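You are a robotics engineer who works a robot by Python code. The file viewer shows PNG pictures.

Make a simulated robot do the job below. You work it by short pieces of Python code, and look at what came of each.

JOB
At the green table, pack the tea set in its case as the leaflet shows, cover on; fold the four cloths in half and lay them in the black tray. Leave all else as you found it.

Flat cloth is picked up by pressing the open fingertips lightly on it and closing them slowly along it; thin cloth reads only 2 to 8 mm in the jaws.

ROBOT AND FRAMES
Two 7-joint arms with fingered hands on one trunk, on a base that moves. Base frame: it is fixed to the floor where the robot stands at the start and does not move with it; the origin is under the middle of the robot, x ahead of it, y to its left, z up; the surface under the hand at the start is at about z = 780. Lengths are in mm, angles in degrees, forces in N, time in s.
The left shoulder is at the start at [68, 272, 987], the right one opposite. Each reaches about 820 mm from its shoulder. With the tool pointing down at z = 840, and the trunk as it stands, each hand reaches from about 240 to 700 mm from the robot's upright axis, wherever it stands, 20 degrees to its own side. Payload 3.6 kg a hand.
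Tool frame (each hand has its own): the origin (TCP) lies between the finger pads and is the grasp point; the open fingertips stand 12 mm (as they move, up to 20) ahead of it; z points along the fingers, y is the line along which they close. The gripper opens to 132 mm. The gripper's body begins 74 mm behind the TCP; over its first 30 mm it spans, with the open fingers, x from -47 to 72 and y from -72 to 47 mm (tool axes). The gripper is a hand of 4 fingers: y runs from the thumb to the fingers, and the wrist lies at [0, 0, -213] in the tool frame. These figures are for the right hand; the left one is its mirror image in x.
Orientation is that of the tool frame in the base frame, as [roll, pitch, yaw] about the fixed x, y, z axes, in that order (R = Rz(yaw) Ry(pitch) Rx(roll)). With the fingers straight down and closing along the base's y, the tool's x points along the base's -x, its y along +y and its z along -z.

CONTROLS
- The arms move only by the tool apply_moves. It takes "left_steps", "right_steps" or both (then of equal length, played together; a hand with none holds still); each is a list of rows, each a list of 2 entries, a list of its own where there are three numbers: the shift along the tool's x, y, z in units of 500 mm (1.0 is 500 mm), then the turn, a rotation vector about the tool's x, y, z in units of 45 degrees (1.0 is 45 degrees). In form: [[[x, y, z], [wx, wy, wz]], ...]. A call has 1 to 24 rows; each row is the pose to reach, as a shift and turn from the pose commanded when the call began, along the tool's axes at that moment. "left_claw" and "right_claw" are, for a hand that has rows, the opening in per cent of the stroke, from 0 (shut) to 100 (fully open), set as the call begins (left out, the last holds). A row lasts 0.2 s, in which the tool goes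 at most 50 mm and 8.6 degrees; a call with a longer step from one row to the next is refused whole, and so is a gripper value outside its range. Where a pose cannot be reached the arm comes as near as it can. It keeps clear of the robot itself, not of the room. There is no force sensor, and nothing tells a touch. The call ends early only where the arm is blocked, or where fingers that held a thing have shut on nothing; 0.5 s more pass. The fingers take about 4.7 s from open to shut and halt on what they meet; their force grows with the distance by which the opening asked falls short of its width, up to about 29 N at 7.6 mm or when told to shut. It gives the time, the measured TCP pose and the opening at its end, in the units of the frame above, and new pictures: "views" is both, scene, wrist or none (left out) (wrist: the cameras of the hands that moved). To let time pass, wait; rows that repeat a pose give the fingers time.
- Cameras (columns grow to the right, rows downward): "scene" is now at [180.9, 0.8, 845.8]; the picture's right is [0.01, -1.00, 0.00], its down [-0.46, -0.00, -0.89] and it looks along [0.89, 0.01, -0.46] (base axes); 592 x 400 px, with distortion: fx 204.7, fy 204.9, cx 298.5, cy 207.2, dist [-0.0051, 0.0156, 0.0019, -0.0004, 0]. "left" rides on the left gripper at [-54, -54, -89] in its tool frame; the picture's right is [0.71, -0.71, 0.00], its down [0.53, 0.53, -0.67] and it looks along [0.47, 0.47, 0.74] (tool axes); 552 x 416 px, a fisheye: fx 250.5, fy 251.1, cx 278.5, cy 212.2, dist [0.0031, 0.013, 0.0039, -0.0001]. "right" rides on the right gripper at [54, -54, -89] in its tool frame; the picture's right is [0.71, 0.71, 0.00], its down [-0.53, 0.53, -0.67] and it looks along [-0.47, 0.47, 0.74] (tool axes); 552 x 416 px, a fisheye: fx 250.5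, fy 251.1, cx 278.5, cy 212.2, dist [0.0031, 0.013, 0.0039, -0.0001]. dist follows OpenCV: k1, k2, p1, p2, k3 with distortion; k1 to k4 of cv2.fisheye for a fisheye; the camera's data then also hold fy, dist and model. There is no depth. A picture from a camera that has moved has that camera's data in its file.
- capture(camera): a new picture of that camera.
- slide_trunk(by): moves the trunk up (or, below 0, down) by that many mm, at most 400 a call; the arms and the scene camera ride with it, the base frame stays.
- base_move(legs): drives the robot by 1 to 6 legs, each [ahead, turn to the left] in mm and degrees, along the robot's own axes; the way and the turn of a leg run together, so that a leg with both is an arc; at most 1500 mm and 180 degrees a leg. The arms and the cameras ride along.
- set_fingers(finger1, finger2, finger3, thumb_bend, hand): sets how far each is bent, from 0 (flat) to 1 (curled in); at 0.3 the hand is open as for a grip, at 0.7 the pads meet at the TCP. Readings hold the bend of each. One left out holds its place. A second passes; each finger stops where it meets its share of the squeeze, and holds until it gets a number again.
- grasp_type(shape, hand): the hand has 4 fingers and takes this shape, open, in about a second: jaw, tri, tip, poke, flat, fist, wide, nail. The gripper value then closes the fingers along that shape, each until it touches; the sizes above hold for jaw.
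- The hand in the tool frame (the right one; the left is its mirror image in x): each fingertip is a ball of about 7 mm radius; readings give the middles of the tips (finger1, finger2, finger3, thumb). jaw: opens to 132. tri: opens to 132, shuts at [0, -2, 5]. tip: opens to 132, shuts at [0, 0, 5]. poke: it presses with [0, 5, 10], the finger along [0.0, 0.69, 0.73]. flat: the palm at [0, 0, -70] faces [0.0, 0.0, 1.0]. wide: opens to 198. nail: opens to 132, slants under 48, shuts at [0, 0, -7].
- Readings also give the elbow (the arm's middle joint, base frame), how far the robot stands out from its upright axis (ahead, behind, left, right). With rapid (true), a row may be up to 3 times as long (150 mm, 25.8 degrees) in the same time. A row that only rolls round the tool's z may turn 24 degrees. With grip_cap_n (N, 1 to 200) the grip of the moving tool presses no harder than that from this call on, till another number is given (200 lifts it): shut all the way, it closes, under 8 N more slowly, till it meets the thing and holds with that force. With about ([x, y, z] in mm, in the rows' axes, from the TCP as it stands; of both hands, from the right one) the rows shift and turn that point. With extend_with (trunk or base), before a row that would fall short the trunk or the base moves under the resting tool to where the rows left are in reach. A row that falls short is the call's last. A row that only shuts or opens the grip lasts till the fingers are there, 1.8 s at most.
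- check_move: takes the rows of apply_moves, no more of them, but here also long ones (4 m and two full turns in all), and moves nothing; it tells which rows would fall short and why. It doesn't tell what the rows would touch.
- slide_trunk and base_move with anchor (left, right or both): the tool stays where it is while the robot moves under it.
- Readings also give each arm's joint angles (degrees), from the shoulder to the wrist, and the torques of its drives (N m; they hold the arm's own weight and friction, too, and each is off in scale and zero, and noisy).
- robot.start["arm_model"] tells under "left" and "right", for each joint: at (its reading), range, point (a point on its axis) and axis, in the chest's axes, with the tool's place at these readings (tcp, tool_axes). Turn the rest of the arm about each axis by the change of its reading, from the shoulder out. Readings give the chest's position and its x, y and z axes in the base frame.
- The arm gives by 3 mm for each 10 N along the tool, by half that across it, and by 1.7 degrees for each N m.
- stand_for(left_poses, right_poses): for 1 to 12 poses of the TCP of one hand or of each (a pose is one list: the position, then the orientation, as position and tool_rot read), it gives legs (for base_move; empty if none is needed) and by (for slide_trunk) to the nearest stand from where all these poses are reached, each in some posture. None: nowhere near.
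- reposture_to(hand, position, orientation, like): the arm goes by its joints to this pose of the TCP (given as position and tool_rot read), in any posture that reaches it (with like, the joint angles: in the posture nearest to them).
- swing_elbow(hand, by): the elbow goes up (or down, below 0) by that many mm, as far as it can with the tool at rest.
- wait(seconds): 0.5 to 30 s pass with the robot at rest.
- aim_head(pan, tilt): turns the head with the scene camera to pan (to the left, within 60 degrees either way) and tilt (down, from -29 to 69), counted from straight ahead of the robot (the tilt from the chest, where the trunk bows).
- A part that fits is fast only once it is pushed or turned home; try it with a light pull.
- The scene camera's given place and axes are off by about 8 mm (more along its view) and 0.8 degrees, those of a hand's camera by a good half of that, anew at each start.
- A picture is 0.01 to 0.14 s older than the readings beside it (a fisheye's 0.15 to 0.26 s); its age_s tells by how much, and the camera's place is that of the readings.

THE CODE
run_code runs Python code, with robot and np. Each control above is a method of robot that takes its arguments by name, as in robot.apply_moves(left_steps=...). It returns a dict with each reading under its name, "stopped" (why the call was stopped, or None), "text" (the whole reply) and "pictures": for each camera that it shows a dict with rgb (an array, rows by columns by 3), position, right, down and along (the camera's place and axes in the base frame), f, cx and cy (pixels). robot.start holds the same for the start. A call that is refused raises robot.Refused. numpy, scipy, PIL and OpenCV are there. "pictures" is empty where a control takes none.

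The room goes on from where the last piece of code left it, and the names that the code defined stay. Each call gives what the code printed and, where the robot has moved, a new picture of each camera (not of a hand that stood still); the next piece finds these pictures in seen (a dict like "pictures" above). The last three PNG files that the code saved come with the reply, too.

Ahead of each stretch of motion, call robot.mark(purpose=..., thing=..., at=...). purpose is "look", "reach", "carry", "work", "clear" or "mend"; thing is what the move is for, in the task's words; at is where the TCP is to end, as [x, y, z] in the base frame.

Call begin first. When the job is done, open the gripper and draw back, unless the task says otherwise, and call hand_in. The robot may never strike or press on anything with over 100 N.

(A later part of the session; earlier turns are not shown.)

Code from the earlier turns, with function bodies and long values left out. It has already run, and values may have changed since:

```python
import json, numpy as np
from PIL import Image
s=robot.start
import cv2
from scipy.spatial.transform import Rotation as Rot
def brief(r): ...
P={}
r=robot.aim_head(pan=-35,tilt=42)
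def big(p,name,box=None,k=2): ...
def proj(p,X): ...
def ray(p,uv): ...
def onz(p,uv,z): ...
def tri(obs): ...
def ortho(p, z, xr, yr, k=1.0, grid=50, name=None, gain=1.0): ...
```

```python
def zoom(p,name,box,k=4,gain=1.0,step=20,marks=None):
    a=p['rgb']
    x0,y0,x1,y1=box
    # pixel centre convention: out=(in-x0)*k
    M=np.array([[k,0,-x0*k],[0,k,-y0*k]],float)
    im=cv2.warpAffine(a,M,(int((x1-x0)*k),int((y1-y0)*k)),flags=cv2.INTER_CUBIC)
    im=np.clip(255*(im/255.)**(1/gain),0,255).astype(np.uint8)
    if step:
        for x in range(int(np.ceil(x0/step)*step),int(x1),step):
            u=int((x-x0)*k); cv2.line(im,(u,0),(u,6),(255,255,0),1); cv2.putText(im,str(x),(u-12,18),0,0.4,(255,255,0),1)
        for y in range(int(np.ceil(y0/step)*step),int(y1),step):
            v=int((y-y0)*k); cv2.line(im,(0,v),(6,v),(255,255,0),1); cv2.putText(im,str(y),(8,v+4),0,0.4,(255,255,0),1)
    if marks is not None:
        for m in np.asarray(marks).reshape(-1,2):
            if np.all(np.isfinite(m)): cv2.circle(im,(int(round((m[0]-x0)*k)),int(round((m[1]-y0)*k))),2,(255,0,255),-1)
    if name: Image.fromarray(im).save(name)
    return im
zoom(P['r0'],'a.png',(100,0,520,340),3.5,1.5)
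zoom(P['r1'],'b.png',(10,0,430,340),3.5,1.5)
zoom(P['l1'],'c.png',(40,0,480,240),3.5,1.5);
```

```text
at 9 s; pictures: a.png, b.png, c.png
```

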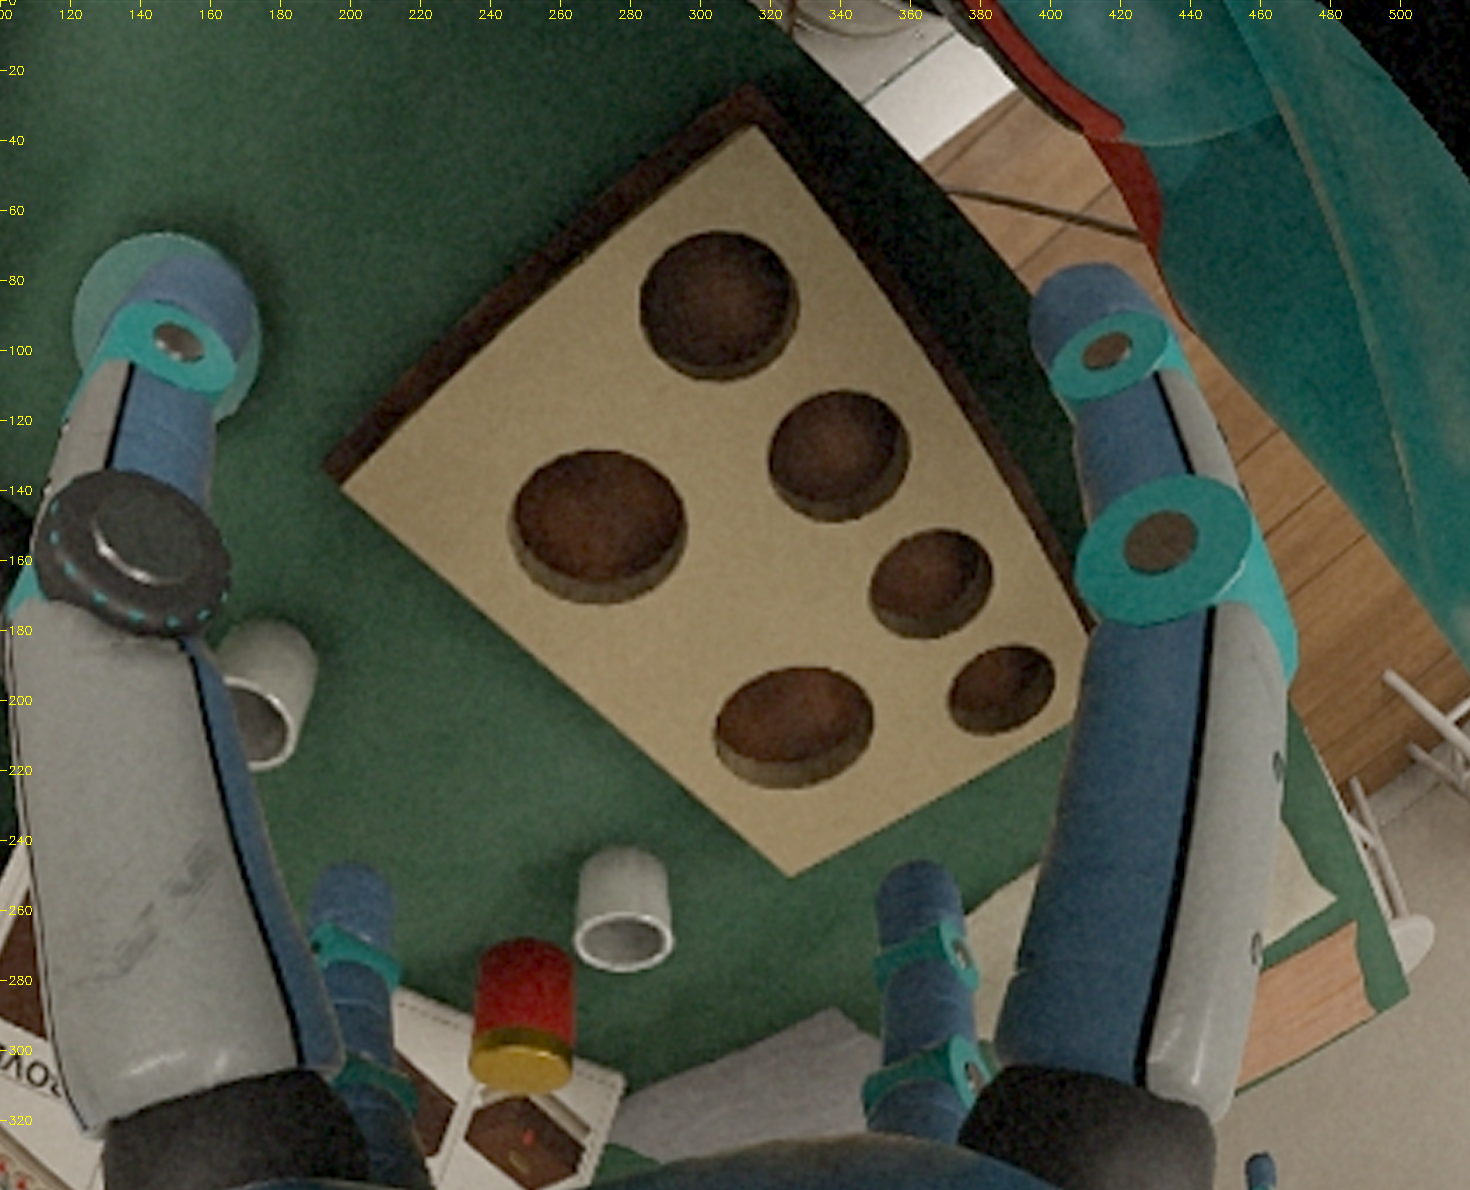

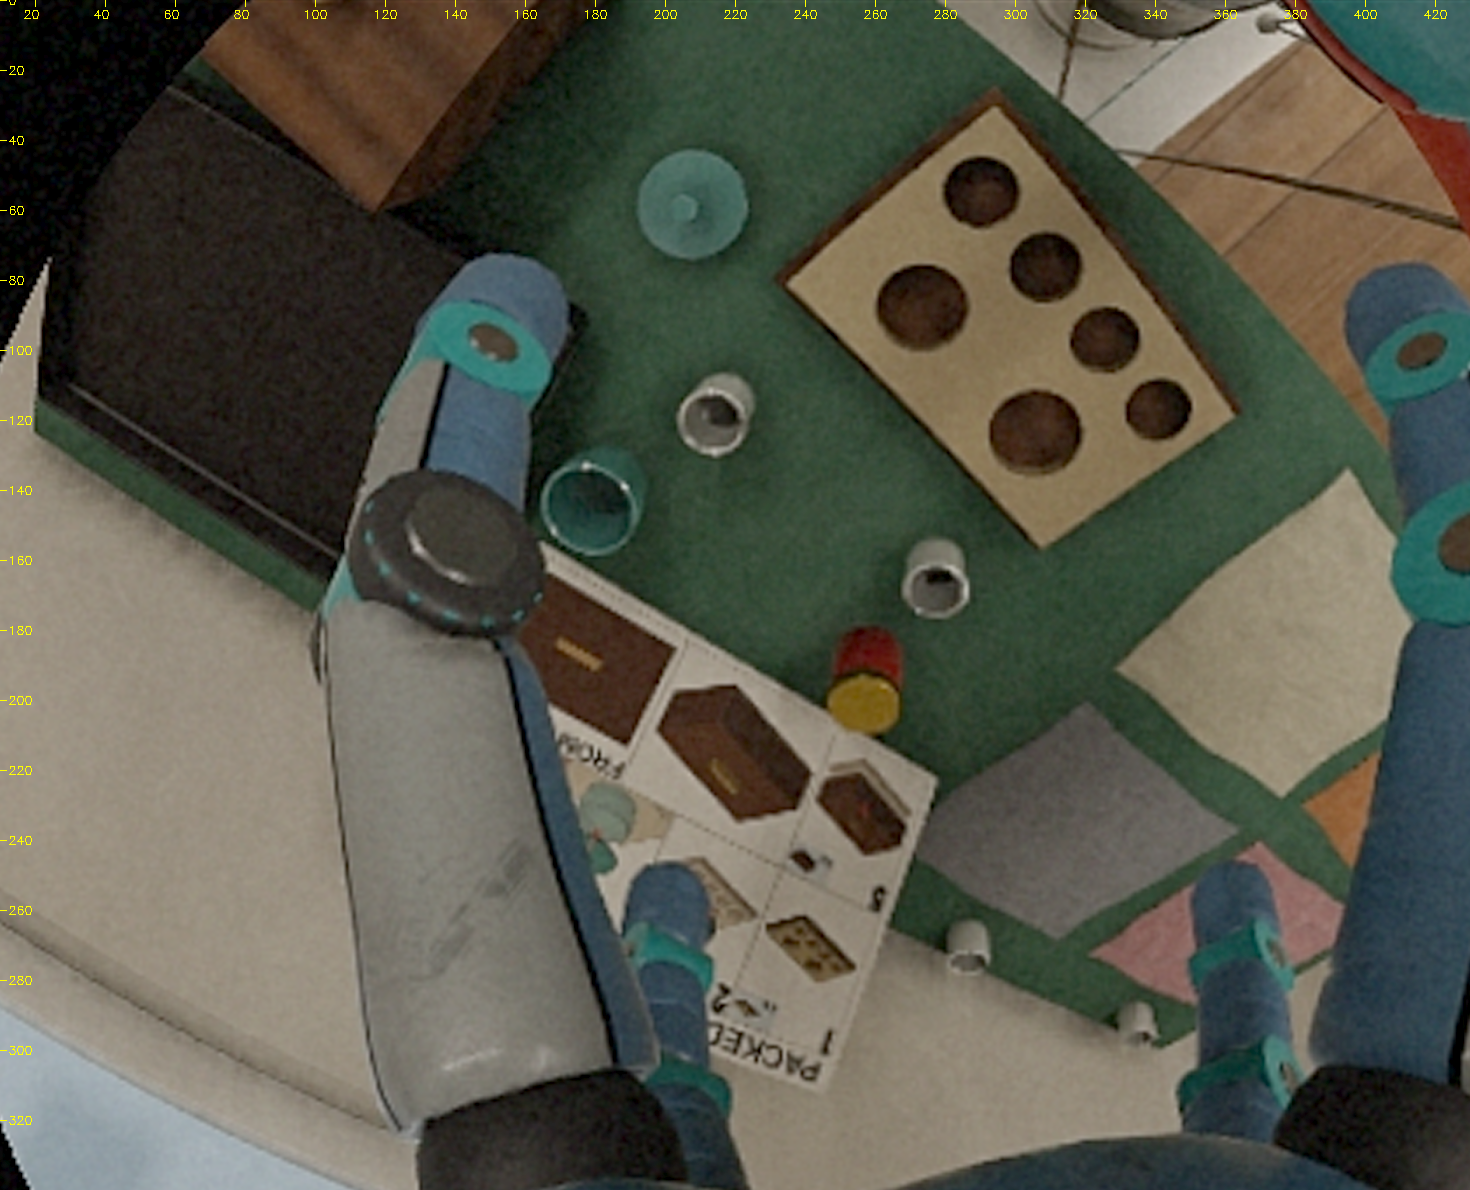

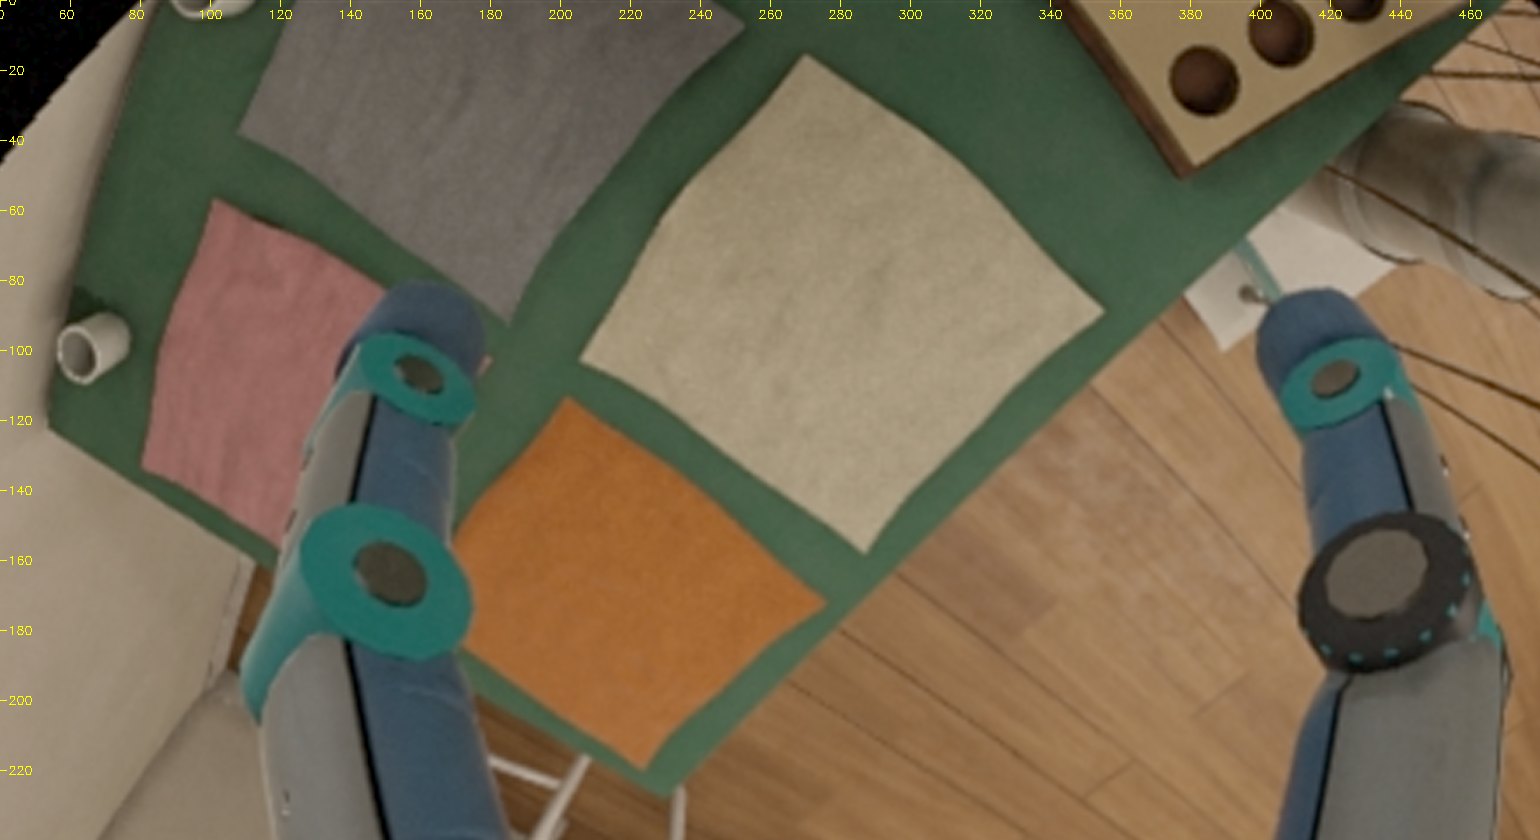

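```python
zoom(P['l0'],'a.png',(0,0,552,300),2.8,1.5)
zoom(P['s0'],'b.png',(0,50,592,400),2.6,1.5)
```

```text
at 9 s; pictures: a.png, b.png
```

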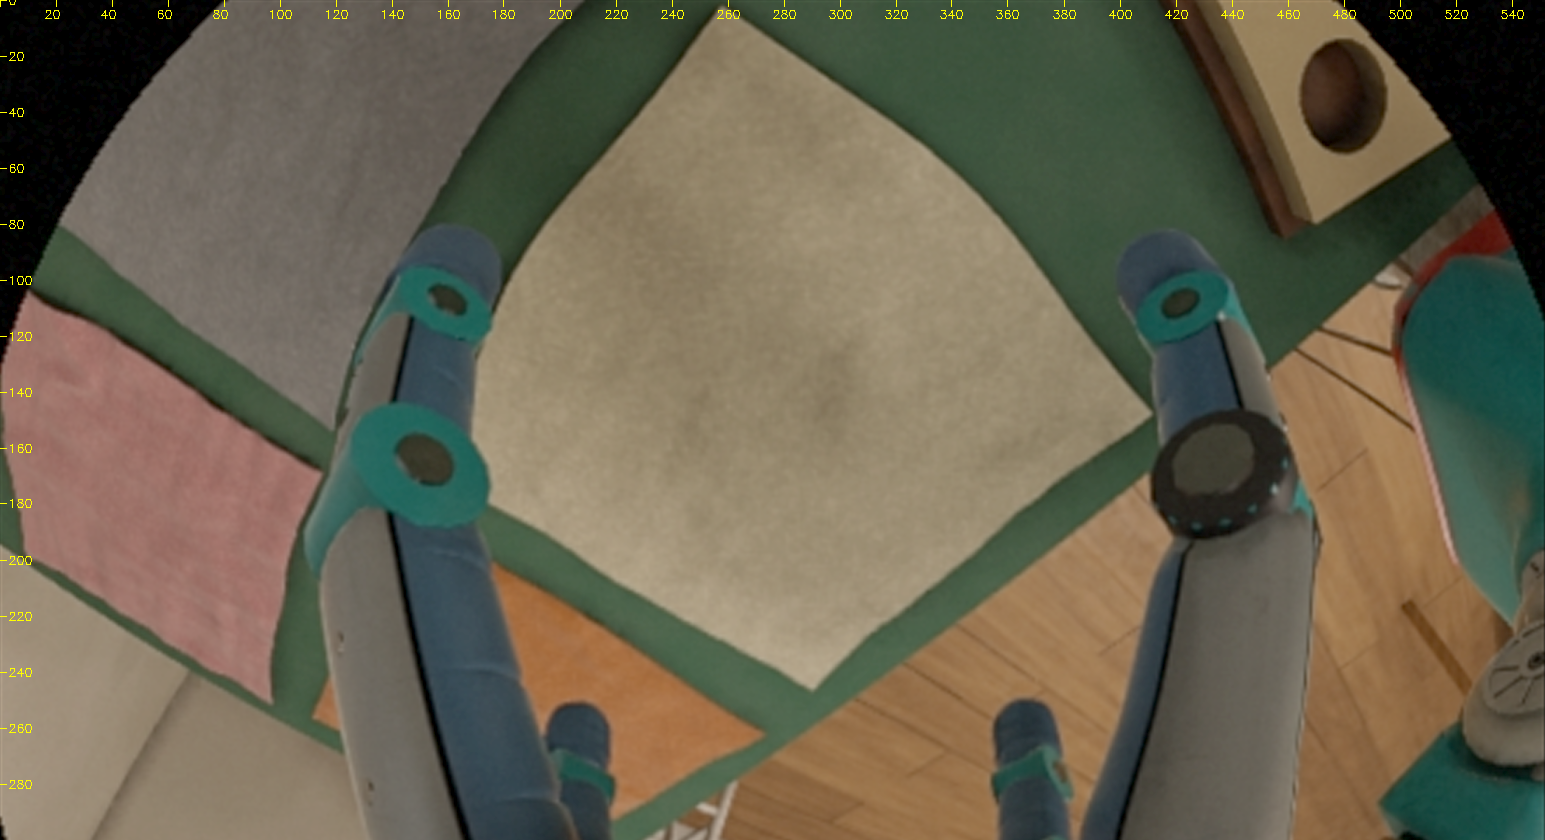

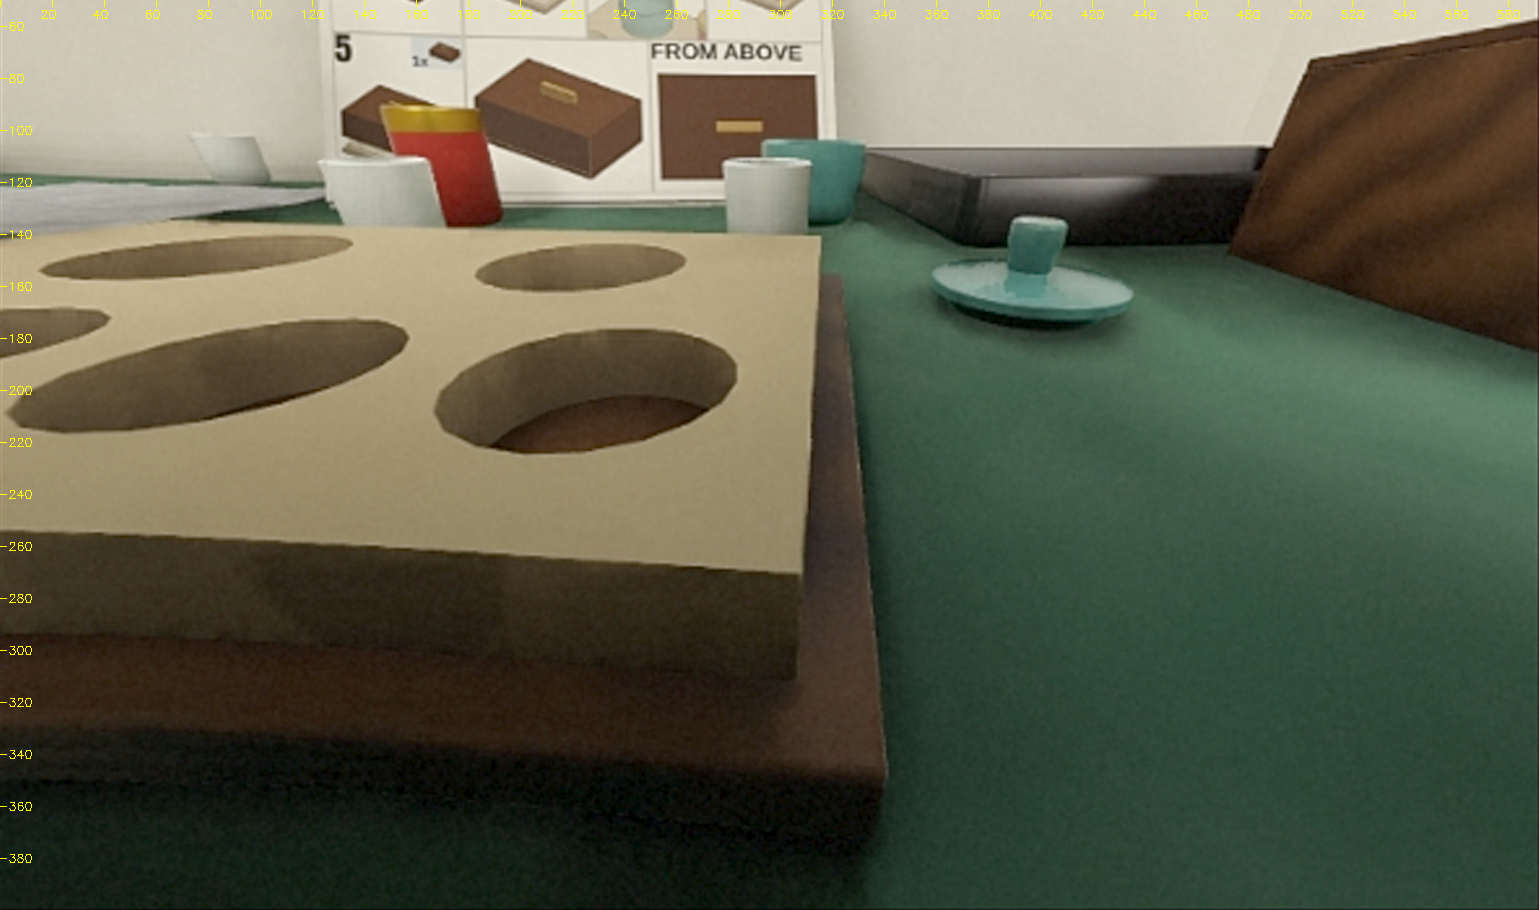

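```python
from scipy.optimize import least_squares
OBS={}
def add(pic,k,org,d,pil=False):
    for n,uv in d.items():
        uv=np.array(uv,float)
        OBS.setdefault(n,{})[pic]=((uv+0.5)/k-0.5 if pil else uv/k)+np.array(org)
add('s1',2.5,(0,0),dict(iFL=(434,583),iFR=(768,604),iNR=(749,879),iNL=(270,835),cFR=(297,563),gNR=(313,529),gFL=(219,382),pFR=(170,385),LBL=(418,428),LTL=(347,105),LTR=(785,105),kTFL=(1063,455),kTNL=(1168,668),kBNL=(1091,731)),True)
add('s2',2.5,(0,0),dict(iFL=(858,574),iFR=(1199,861),iNL=(691,674),cNR=(575,633),cNL=(453,503),cFL=(640,416),cFR=(779,498),gNR=(799,479),gNL=(672,402),gFL=(795,354),oNR=(426,483),oNL=(376,402),oFL=(549,357),oFR=(622,413),pNR=(657,394),pNL=(566,345),pFL=(678,310),pFR=(771,345),tNL=(340,409),tFL=(712,297),LBL=(902,443),LTL=(1023,185)),True)
add('s3',2.5,(0,0),dict(iFR=(500,699),kTFL=(713,440),kTNL=(832,572),kBNL=(822,648),LTR=(293,168)),True)
add('r0',3.5,(100,0),dict(iNR=(756,124),iFR=(340,487),iFL=(793,878),gNR=(835,1007),LBL=(627,1076),cNL=(1337,899),oNR=(1355,921),tNL=(1409,992),oNL=(1375,1013)))
add('r1',3.5,(10,0),dict(iNR=(995,102),iFR=(785,286),iFL=(1043,549),iNL=(1233,411),cNR=(1349,467),cFR=(1115,668),cFL=(1283,797),gNR=(1087,700),gNL=(1241,829),gFL=(1058,938),pNR=(1258,842),pFR=(1087,956),oFR=(1302,806),LBL=(938,778),LTL=(823,1094),kTFL=(375,210),tFL=(1161,1048)))
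add('l1',3.5,(40,0),dict(cFR=(806,53),cNR=(1105,312),cNL=(865,554),cFL=(579,358),gNR=(746,25),gNL=(508,326),gFL=(237,132),oFR=(567,395),oNR=(828,603),oNL=(645,769),pFR=(214,198),pFL=(141,468),pNR=(492,358),tNL=(665,797),tFL=(48,428),iNL=(1195,166)))
add('l0',2.8,(0,0),dict(cFR=(722,5),cNR=(1153,413),cNL=(813,691),oNR=(768,734),oFL=(312,716),pNR=(322,471),pNL=(272,703),iNL=(1313,223)))
add('s0',2.6,(0,50),dict(iFR=(821,237),iNR=(802,573),kTFL=(1311,60)))
def corr(p,o,e=None):
    R=np.stack([p['right'],p['down'],p['along']],1)
    U,_,Vt=np.linalg.svd(R); R=U@Vt
    q=dict(p); q['position']=p['position']+R@o[:3]
    R2=R@Rot.from_rotvec(np.radians(o[3:6])).as_matrix()
    if e is not None:
        q['position']=q['position']+e[:3]; R2=Rot.from_rotvec(np.radians(e[3:6])).as_matrix()@R2
    q['right'],q['down'],q['along']=R2.T
    return q
def bundle(verbose=True):
    pics=sorted({q for o in OBS.values() for q in o}); names=[n for n in OBS if len(OBS[n])>1]
    X0=np.array([tri([(P[q],uv) for q,uv in OBS[n].items()])[0] for n in names])
    for i,n in enumerate(names):
        if n[0] in 'cgopt':
            q=list(OBS[n])[0]; X0[i]=onz(P[q],OBS[n][q],780)
    def unpack(x):
        off={c:x[6*i:6*i+6] for i,c in enumerate('slr')}
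        e={q:x[20+6*i:26+6*i] for i,q in enumerate(pics)}
        return off,x[18],x[19],e,x[20+6*len(pics):].reshape(-1,3)
    def f(x,show=False):
        off,zt,zi,e,X=unpack(x); res=[]
        C={q:corr(P[q],off[q[0]],e[q]) for q in pics}
        for q in pics:
            idx=[i for i,n in enumerate(names) if q in OBS[n]]
            d=proj(C[q],X[idx])-np.array([OBS[names[i]][q] for i in idx])
            if show: print(q,np.round(np.sqrt((d**2).mean()),2),[(names[i],np.round(dd,1)) for i,dd in zip(idx,d) if np.abs(dd).max()>1.0])
            res+=list(d.ravel()/0.5)
            res+=list(e[q]/(np.array([1,1,1,.15,.15,.15]) if q[0]=='s' else np.array([2,2,2,.3,.3,.3])))
        for i,n in enumerate(names):
            if n[0] in 'cgop': res.append((X[i,2]-zt-2)/1.5)
            if n[0]=='t' or n[:2]=='kB': res.append((X[i,2]-zt)/1.0)
            if n[0]=='i': res.append((X[i,2]-zi)/0.3)
        res+=list(off['s']/[5,5,9,.6,.6,.6])+list(off['l']/[3,3,5,.4,.4,.4])+list(off['r']/[3,3,5,.4,.4,.4])
        res.append((zt-780)/10)
        return np.array(res)
    x0=np.r_[np.zeros(18),780,805,np.zeros(6*len(pics)),X0.ravel()]
    sol=least_squares(f,x0,loss='soft_l1',f_scale=2)
    off,zt,zi,e,X=unpack(sol.x)
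    cov=np.linalg.inv(sol.jac.T@sol.jac)
    if verbose:
        f(sol.x,True)
        print('off',{k:np.round(v,2) for k,v in off.items()},'zt',zt,np.sqrt(cov[18,18]),'zi',zi)
        for q in pics: print(q,np.round(e[q],2))
        for n,xx in zip(names,X): print(n,np.round(xx,1))
    return off,zt,zi,e,dict(zip(names,X))
OFF,ZT,ZI,E,PT=bundle()
```

```text
l0 0.19 []
l1 0.24 []
r0 0.35 []
r1 0.38 [('iFR', array([ 0.1, -1. ])), ('iNL', array([0.1, 1.1]))]
s0 0.1 []
s1 0.34 []
s2 0.39 []
s3 0.36 []
off {'s': array([-0.8 , -1.97, -0.89, -0.84, -0.35, -0.42]), 'l': array([-0.66,  1.19,  0.75, -0.21, -0.07,  0.3 ]), 'r': array([-3.19,  0.01,  0.89, -0.26, -0.19, -0.14])} zt 786.6787913229592 2.9066561713485846 zi 810.5229933578609
l0 [ 0.11 -0.06  0.4  -0.11  0.09 -0.17]
l1 [-0.24  0.6  -0.14  0.13  0.04  0.02]
r0 [ 1.14 -1.6  -0.17  0.04 -0.03 -0.03]
r1 [-0.14  0.68  0.05 -0.04 -0.17  0.02]
s0 [-0.61 -0.15  0.18 -0.03 -0.06 -0.03]
s1 [ 0.57 -0.15  0.46 -0.03  0.08  0.06]
s2 [-0.13  0.29 -0.28 -0.01  0.03  0.04]
s3 [-0.04  0.09 -0.47  0.04 -0.03 -0.04]
iFL [402.7 245.7 810.6]
iFR [385.2 -12.3 810.5]
iNR [ 2.173e+02 -6.000e-01  8.106e+02]
iNL [235.8 255.9 810.5]
cFR [439.7 385.3 788.7]
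gNR [478.  396.1 788.9]
gFL [719.  651.5 788.9]
pFR [713.  703.1 788.7]
LBL [635.4 373.1 786.5]
LTL [ 789.5  390.  1046.2]
LTR [ 845.8  -30.6 1045.5]
kTFL [ 486.6 -244.8  872.5]
kTNL [ 307.1 -228.5  870.4]
kBNL [ 304.8 -226.5  786.5]
cNR [189.5 361.  789.1]
cNL [163.8 607.6 787.9]
cFL [413.4 633.2 789.3]
gNL [468.7 645.3 788.3]
oNR [152.8 658.5 788.8]
oNL [149.  903.1 789.5]
oFL [400.5 906.  788.6]
oFR [403.3 661.  788.3]
pNR [464.1 672.4 789.4]
pNL [434.7 920.9 789.9]
pFL [683.9 952.1 788.8]
tNL [108.4 921.8 785.9]
tFL [793.4 984.  786.4]
at 9 s; pictures: none, as the robot has not moved
```

```python
import time
C={q:corr(P[q],OFF[q[0]],E[q]) for q in E}
def cal(p,c): return corr(p,OFF[c[0]])
from scipy.ndimage import map_coordinates, gaussian_filter
def samp(p,uv):
    a=p['rgb'].astype(float)
    return np.stack([map_coordinates(a[...,i],[uv[...,1],uv[...,0]],order=1,mode='nearest') for i in range(3)],-1)
def circ(c,r,n=60,a0=0,a1=360):
    t=np.radians(np.linspace(a0,a1,n,endpoint=False)); return np.stack([c[0]+r*np.cos(t),c[1]+r*np.sin(t),np.full(n,float(c[2]))],-1)
def edge_circle(p,c,r,w=6,n=60,sign=0):
    # finds edge points along radial lines in plane z=c[2]; returns pixels
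    rs=np.arange(r-w,r+w+.01,0.2); t=np.radians(np.linspace(0,360,n,endpoint=False))
    X=np.stack([c[0]+rs[None]*np.cos(t)[:,None],c[1]+rs[None]*np.sin(t)[:,None],np.full((n,len(rs)),float(c[2]))],-1)
    uv=proj(p,X); I=samp(p,np.nan_to_num(uv))
    I=gaussian_filter(I,(0,3,0)); g=np.gradient(I,axis=1)
    g=np.linalg.norm(g,axis=-1) if sign==0 else sign*g.sum(-1)
    j=g[:,2:-2].argmax(1)+2
    H,W=p['rgb'].shape[:2]; u=uv[np.arange(n),j]
    ok=(u[:,0]>2)&(u[:,0]<W-3)&(u[:,1]>2)&(u[:,1]<H-3)
    return u[ok]
def fit_circle(p,uv,z):
    X=onz(p,uv,z)[:,:2]; c=X.mean(0)
    s=least_squares(lambda x:np.hypot(X[:,0]-x[0],X[:,1]-x[1])-x[2],[*c,np.linalg.norm(X-c,axis=1).mean()],loss='cauchy',f_scale=0.5)
    return s.x,np.median(np.abs(s.fun))
H0=dict(h1=(275,216),h2=(271,153),h3=(267,92),h4=(262,30),hP=(347,172),hT=(338,57))
for n,c in H0.items():
    for q in ['r0','r1','s1','s2','l1']:
        try:
            x=np.array([*c,{'hP':32,'hT':29}.get(n,23)])
            for w in (8,4,3):
                uv=edge_circle(C[q],[x[0],x[1],ZI],x[2],w,sign=1); x,e=fit_circle(C[q],uv,ZI)
            print(n,q,np.round(x,1),round(e,2))
        except Exception as ex: pass
ims=[ortho(C[q],ZT+44,(400,700),(-130,300),1.7,gain=1.5) for q in ['s1','r1','r0','s2']]
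Image.fromarray(np.vstack([np.hstack(ims[:2]),np.hstack(ims[2:])])).save('a.png')
ortho(C['s3'],ZT,(100,1000),(-800,300),1.2,name='b.png',gain=1.5);
```

```text
h1 r0 [274.4 218.1  23.4] 0.2
h1 r1 [273.9 218.6  22.9] 0.21
h1 s1 [274.5 218.9  23.3] 0.2
h1 s2 [273.8 218.5  23.2] 0.21
h1 l1 [274.6 217.4  23. ] 0.2
h2 r0 [270.  155.8  23.4] 0.2
h2 r1 [269.7 156.6  23. ] 0.22
h2 s1 [270.3 157.   23.3] 0.18
h2 s2 [269.5 156.5  23.3] 0.01
h2 l1 [270.4 155.6  22.9] 0.2
h3 r0 [265.7  94.2  23.3] 0.2
h3 r1 [265.7  95.1  23.1] 0.22
h3 s1 [266.   95.   23.3] 0.16
h3 s2 [265.3  94.5  23.3] 0.2
h3 l1 [266.7  93.7  23.4] 0.18
h4 r0 [261.3  32.3  23.2] 0.01
h4 r1 [261.1  33.3  22.8] 0.3
h4 s1 [261.8  33.   23.3] 0.18
h4 s2 [260.9  32.4  23.3] 0.13
code8:23: RuntimeWarning: Mean of empty slice.
  X=onz(p,uv,z)[:,:2]; c=X.mean(0)
numpy/_core/_methods.py:136: RuntimeWarning: invalid value encountered in divide
  ret = um.true_divide(
code8:24: RuntimeWarning: Mean of empty slice.
  s=least_squares(lambda x:np.hypot(X[:,0]-x[0],X[:,1]-x[1])-x[2],[*c,np.linalg.norm(X-c,axis=1).mean()],loss='cauchy',f_scale=0.5)
numpy/_core/_methods.py:144: RuntimeWarning: invalid value encountered in scalar divide
  ret = ret.dtype.type(ret / rcount)
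hP r0 [347.6 174.6  32.2] 0.2
hP r1 [347.1 175.7  32. ] 0.24
hP s1 [348.  175.8  32.3] 0.21
hP s2 [347.1 175.3  32.2] 0.19
hT r0 [339.3  59.8  29.2] 0.2
hT r1 [339.4  61.1  29. ] 0.36
hT s1 [340.   60.8  29.3] 0.19
hT s2 [339.   60.3  29.2] 0.2
at 9 s; pictures: a.png, b.png
```

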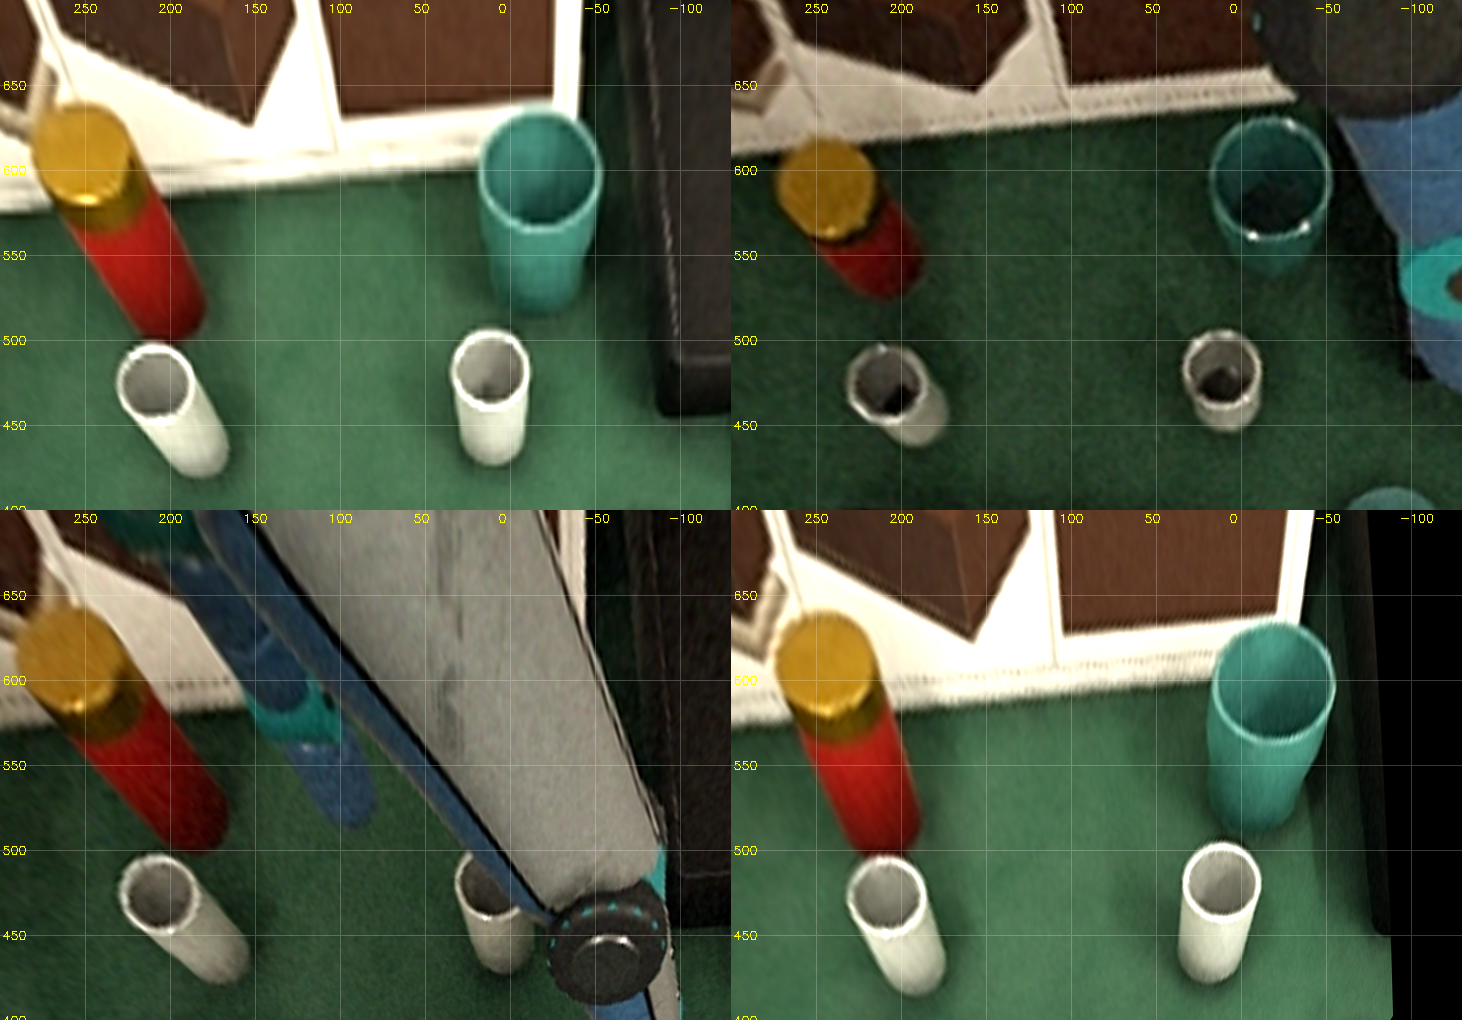

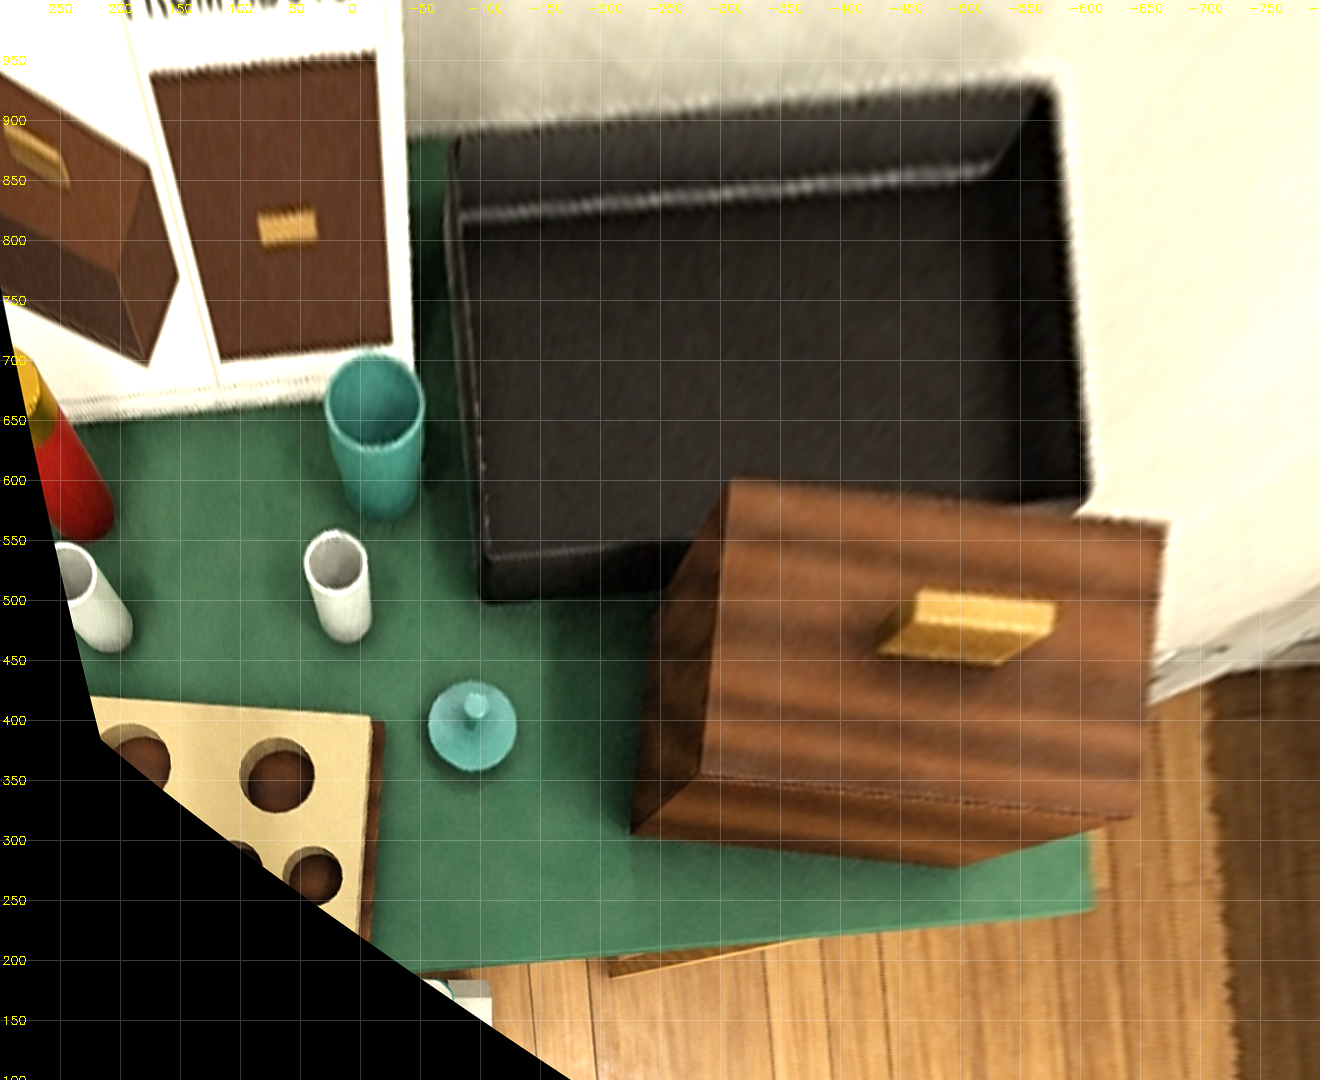

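```python
def side(p,c,w=50,zr=(775,875),k=5,gain=1.3):
    d=np.array(c[:2])-p['position'][:2]; d/=np.linalg.norm(d); e=np.array([d[1],-d[0]])
    a=np.arange(-w,w,1/k); zs=np.arange(zr[1],zr[0],-1/k); A,Z=np.meshgrid(a,zs)
    uv=np.nan_to_num(proj(p,np.stack([c[0]+A*e[0],c[1]+A*e[1],Z],-1))).astype(np.float32)
    im=cv2.remap(p['rgb'],uv[...,0],uv[...,1],cv2.INTER_CUBIC); im=(255*(im/255.)**(1/gain)).astype(np.uint8)
    ov=im.copy()
    for z in np.arange(np.ceil(zr[0]/10)*10,zr[1],10): cv2.line(ov,(0,int((zr[1]-z)*k)),(im.shape[1],int((zr[1]-z)*k)),(255,255,0),1)
    for x in np.arange(-w//10*10,w,10): cv2.line(ov,(int((x+w)*k),0),(int((x+w)*k),im.shape[0]),(255,255,0) if x else (255,0,0),1)
    im=cv2.addWeighted(im,.75,ov,.25,0)
    for z in np.arange(np.ceil(zr[0]/10)*10,zr[1],10): cv2.putText(im,str(int(z)),(2,int((zr[1]-z)*k)),0,0.4,(255,0,255),1)
    return im
for q in ['s1','s3','r1']:
    x=np.array([385,-90,34.])
    for w in (10,5,3):
        uv=edge_circle(C[q],[x[0],x[1],ZT+10],x[2],w); x,e=fit_circle(C[q],uv,ZT+10)
    print('lid',q,x,e)
ims=[side(C['s0'],c) for c in [(386,-91),(591,-17),(572.5,230),(483,11)]]+[side(C['s1'],c) for c in [(591,-17),(572.5,230)]]
Image.fromarray(np.vstack([np.hstack(ims[:3]),np.hstack(ims[3:])])).save('a.png')
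ims=[ortho(C[q],z,(250,550),(-560,-180),1.9,gain=1.5) for z in (871.5,895) for q in ['s1','s3']]
Image.fromarray(np.vstack([np.hstack(ims[:2]),np.hstack(ims[2:])])).save('b.png')
```

```text
lid s1 [388.69525105 -92.14490471  35.72536887] 0.20486658451109818
lid s3 [388.34106586 -92.32831214  35.84415752] 0.3892970249267407
lid r1 [389.11934383 -91.93987168  35.57124846] 0.2267239320962524
at 9 s; pictures: a.png, b.png
```

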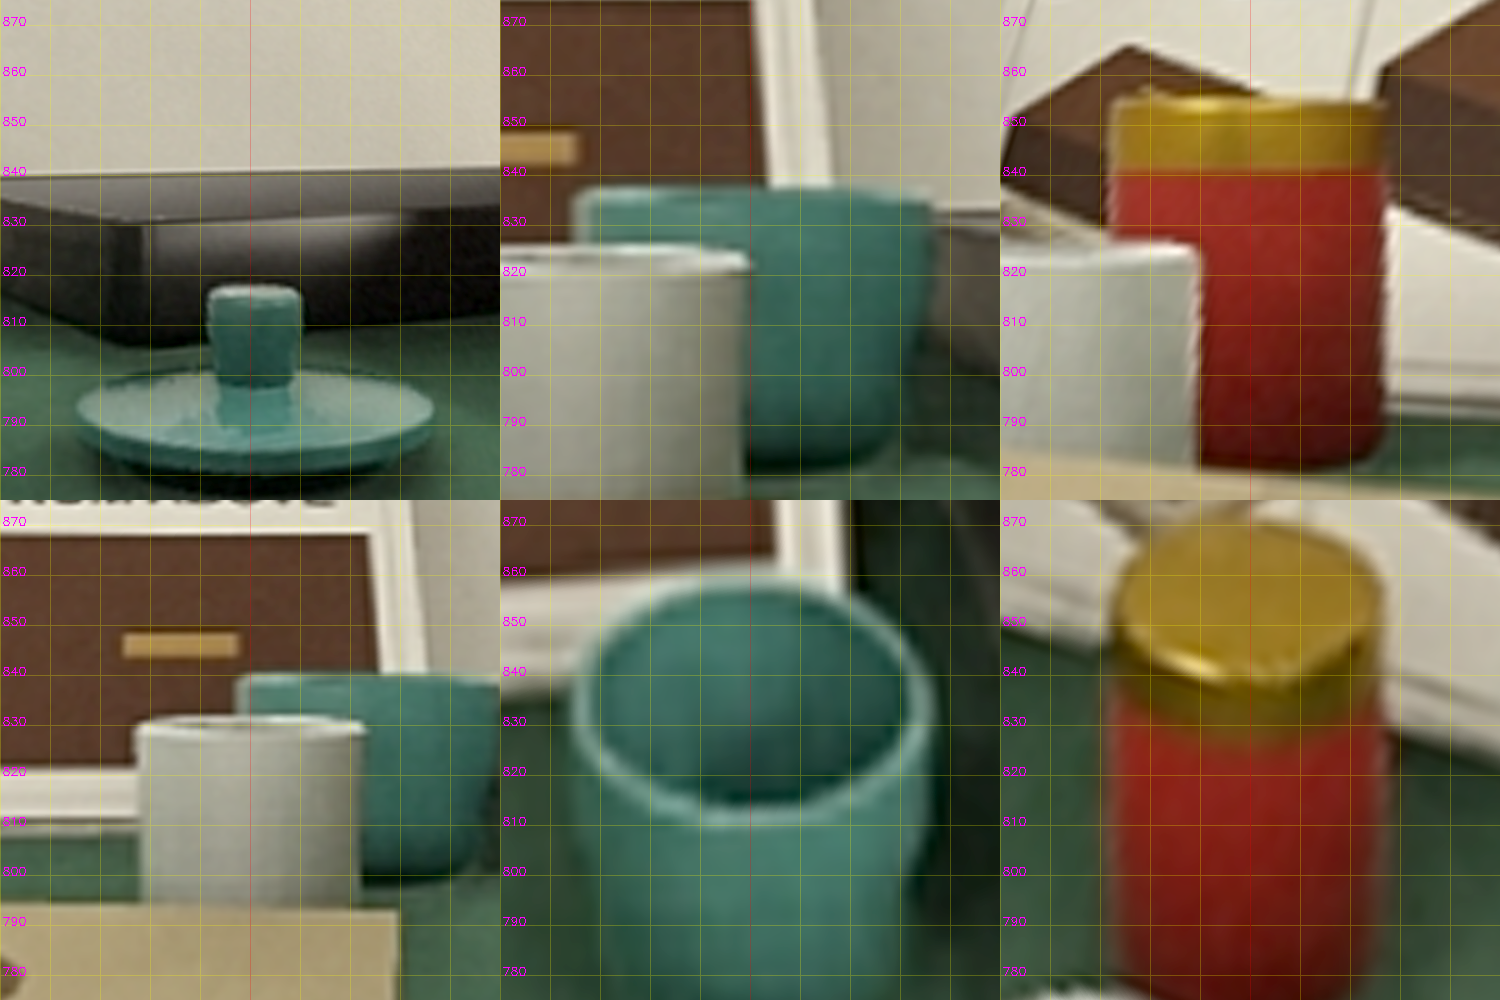

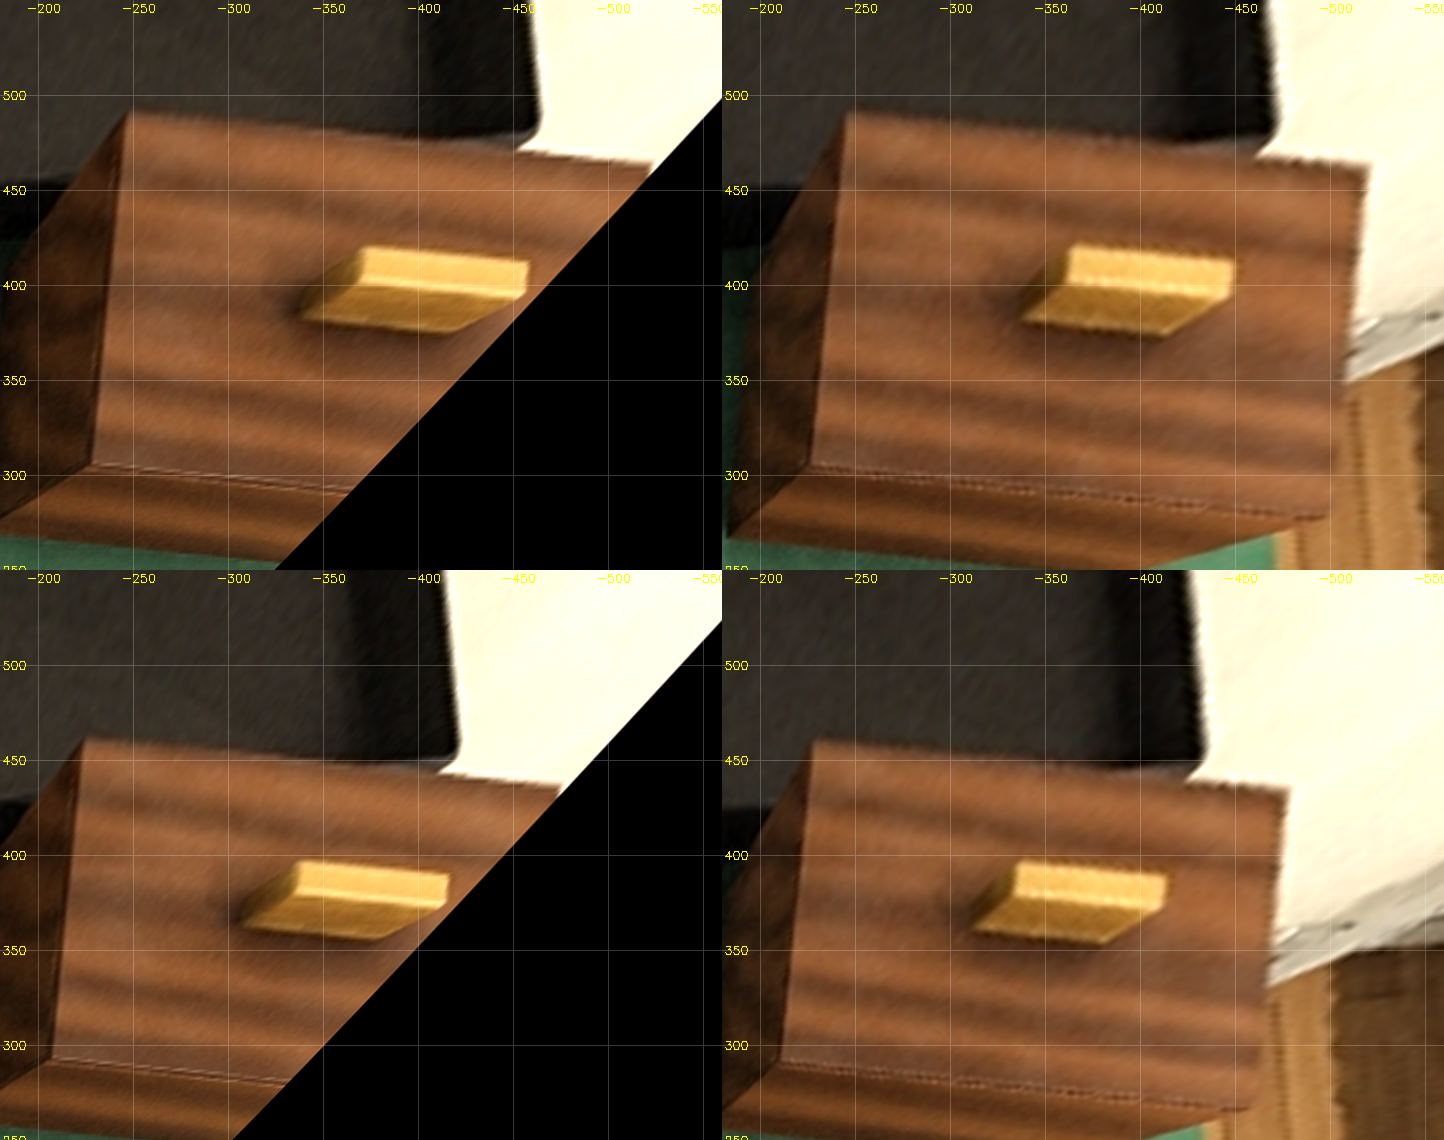

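```python
def RPY(a): return Rot.from_euler('xyz',a,degrees=True)
def down(yaw=0,tilt=0,az=0):
    # fingers down, turned by yaw from the start orientation; then leaned so that the fingers point 'tilt' deg toward azimuth az
    R=Rot.from_euler('z',yaw,degrees=True)*Rot.from_matrix(np.diag([-1.,1,-1]))
    a=np.radians(az); ax=np.array([np.sin(a),-np.cos(a),0])
    return Rot.from_rotvec(ax*np.radians(tilt))*R
def pose6(p,R): return [float(v) for v in p]+[float(v) for v in R.as_euler('xyz',degrees=True)]
last=r
def meas(h,r=None):
    r=r or last; return np.array(r[h+'_position'],float),RPY(r[h+'_tool_rot'])
CMD={h:meas(h) for h in ('left','right')}
def torows(h,poses,about=None):
    p0,R0=CMD[h]
    return [[(R0.inv().apply(np.array(p,float)-p0)/500).tolist(),((R0.inv()*R).as_rotvec(degrees=True)/45).tolist()] for p,R in poses]
def chk(**kw):
    r=robot.check_move(**{h+'_steps':torows(h,v) for h,v in kw.items()}); return r['text']
print(chk(right=[([591,-17,900],down(0)),([591,-17,825],down(0))]))
print(chk(left=[([572,230,900],down(0)),([572,230,842],down(0))]))
r_=robot.stand_for(left_poses=[pose6([572,230,842],down(0)),pose6([339,60,850],down(-45)),pose6([274,218,830],down(-45))],right_poses=[pose6([591,-17,825],down(0)),pose6([347,175,835],down(45)),pose6([261,33,830],down(45))])
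print(r_['text'])
r_=robot.stand_for(left_poses=[pose6([760,860,825],down(0))]);print(r_['text'])
r_=robot.stand_for(left_poses=[pose6([760,860,825],down(0,30,0))],right_poses=[pose6([780,560,825],down(0,30,0))]);print(r_['text'])
```

```text
right hand would fall short: row 1, 2 (row 1: the arm is stretched; short by 35.0 mm and 0.0 degrees; the last pose is in reach with the trunk moved by -200.0 mm; with extend_with the robot looks for a place from which the rows are in reach)
right fingertips at the last pose, as now bent (base frame): [[520.0, -17.0, 822.0], [592.0, 55.0, 822.0], [664.0, -17.0, 823.0], [592.0, -90.0, 822.0]]
every row is in reach
left fingertips at the last pose, as now bent (base frame): [[643.0, 232.0, 836.0], [570.0, 304.0, 837.0], [497.0, 231.0, 837.0], [570.0, 158.0, 836.0]]
legs: [[0.0, 63.4], [167.7, 0.0], [0.0, -63.4]]
by: -100.0
legs: [[0.0, 66.8], [1142.4, 0.0], [0.0, -96.8]]
by: -100.0
legs: [[0.0, 66.8], [1142.4, 0.0], [0.0, -96.8]]
by: -100.0
at 9 s; pictures: scene
```

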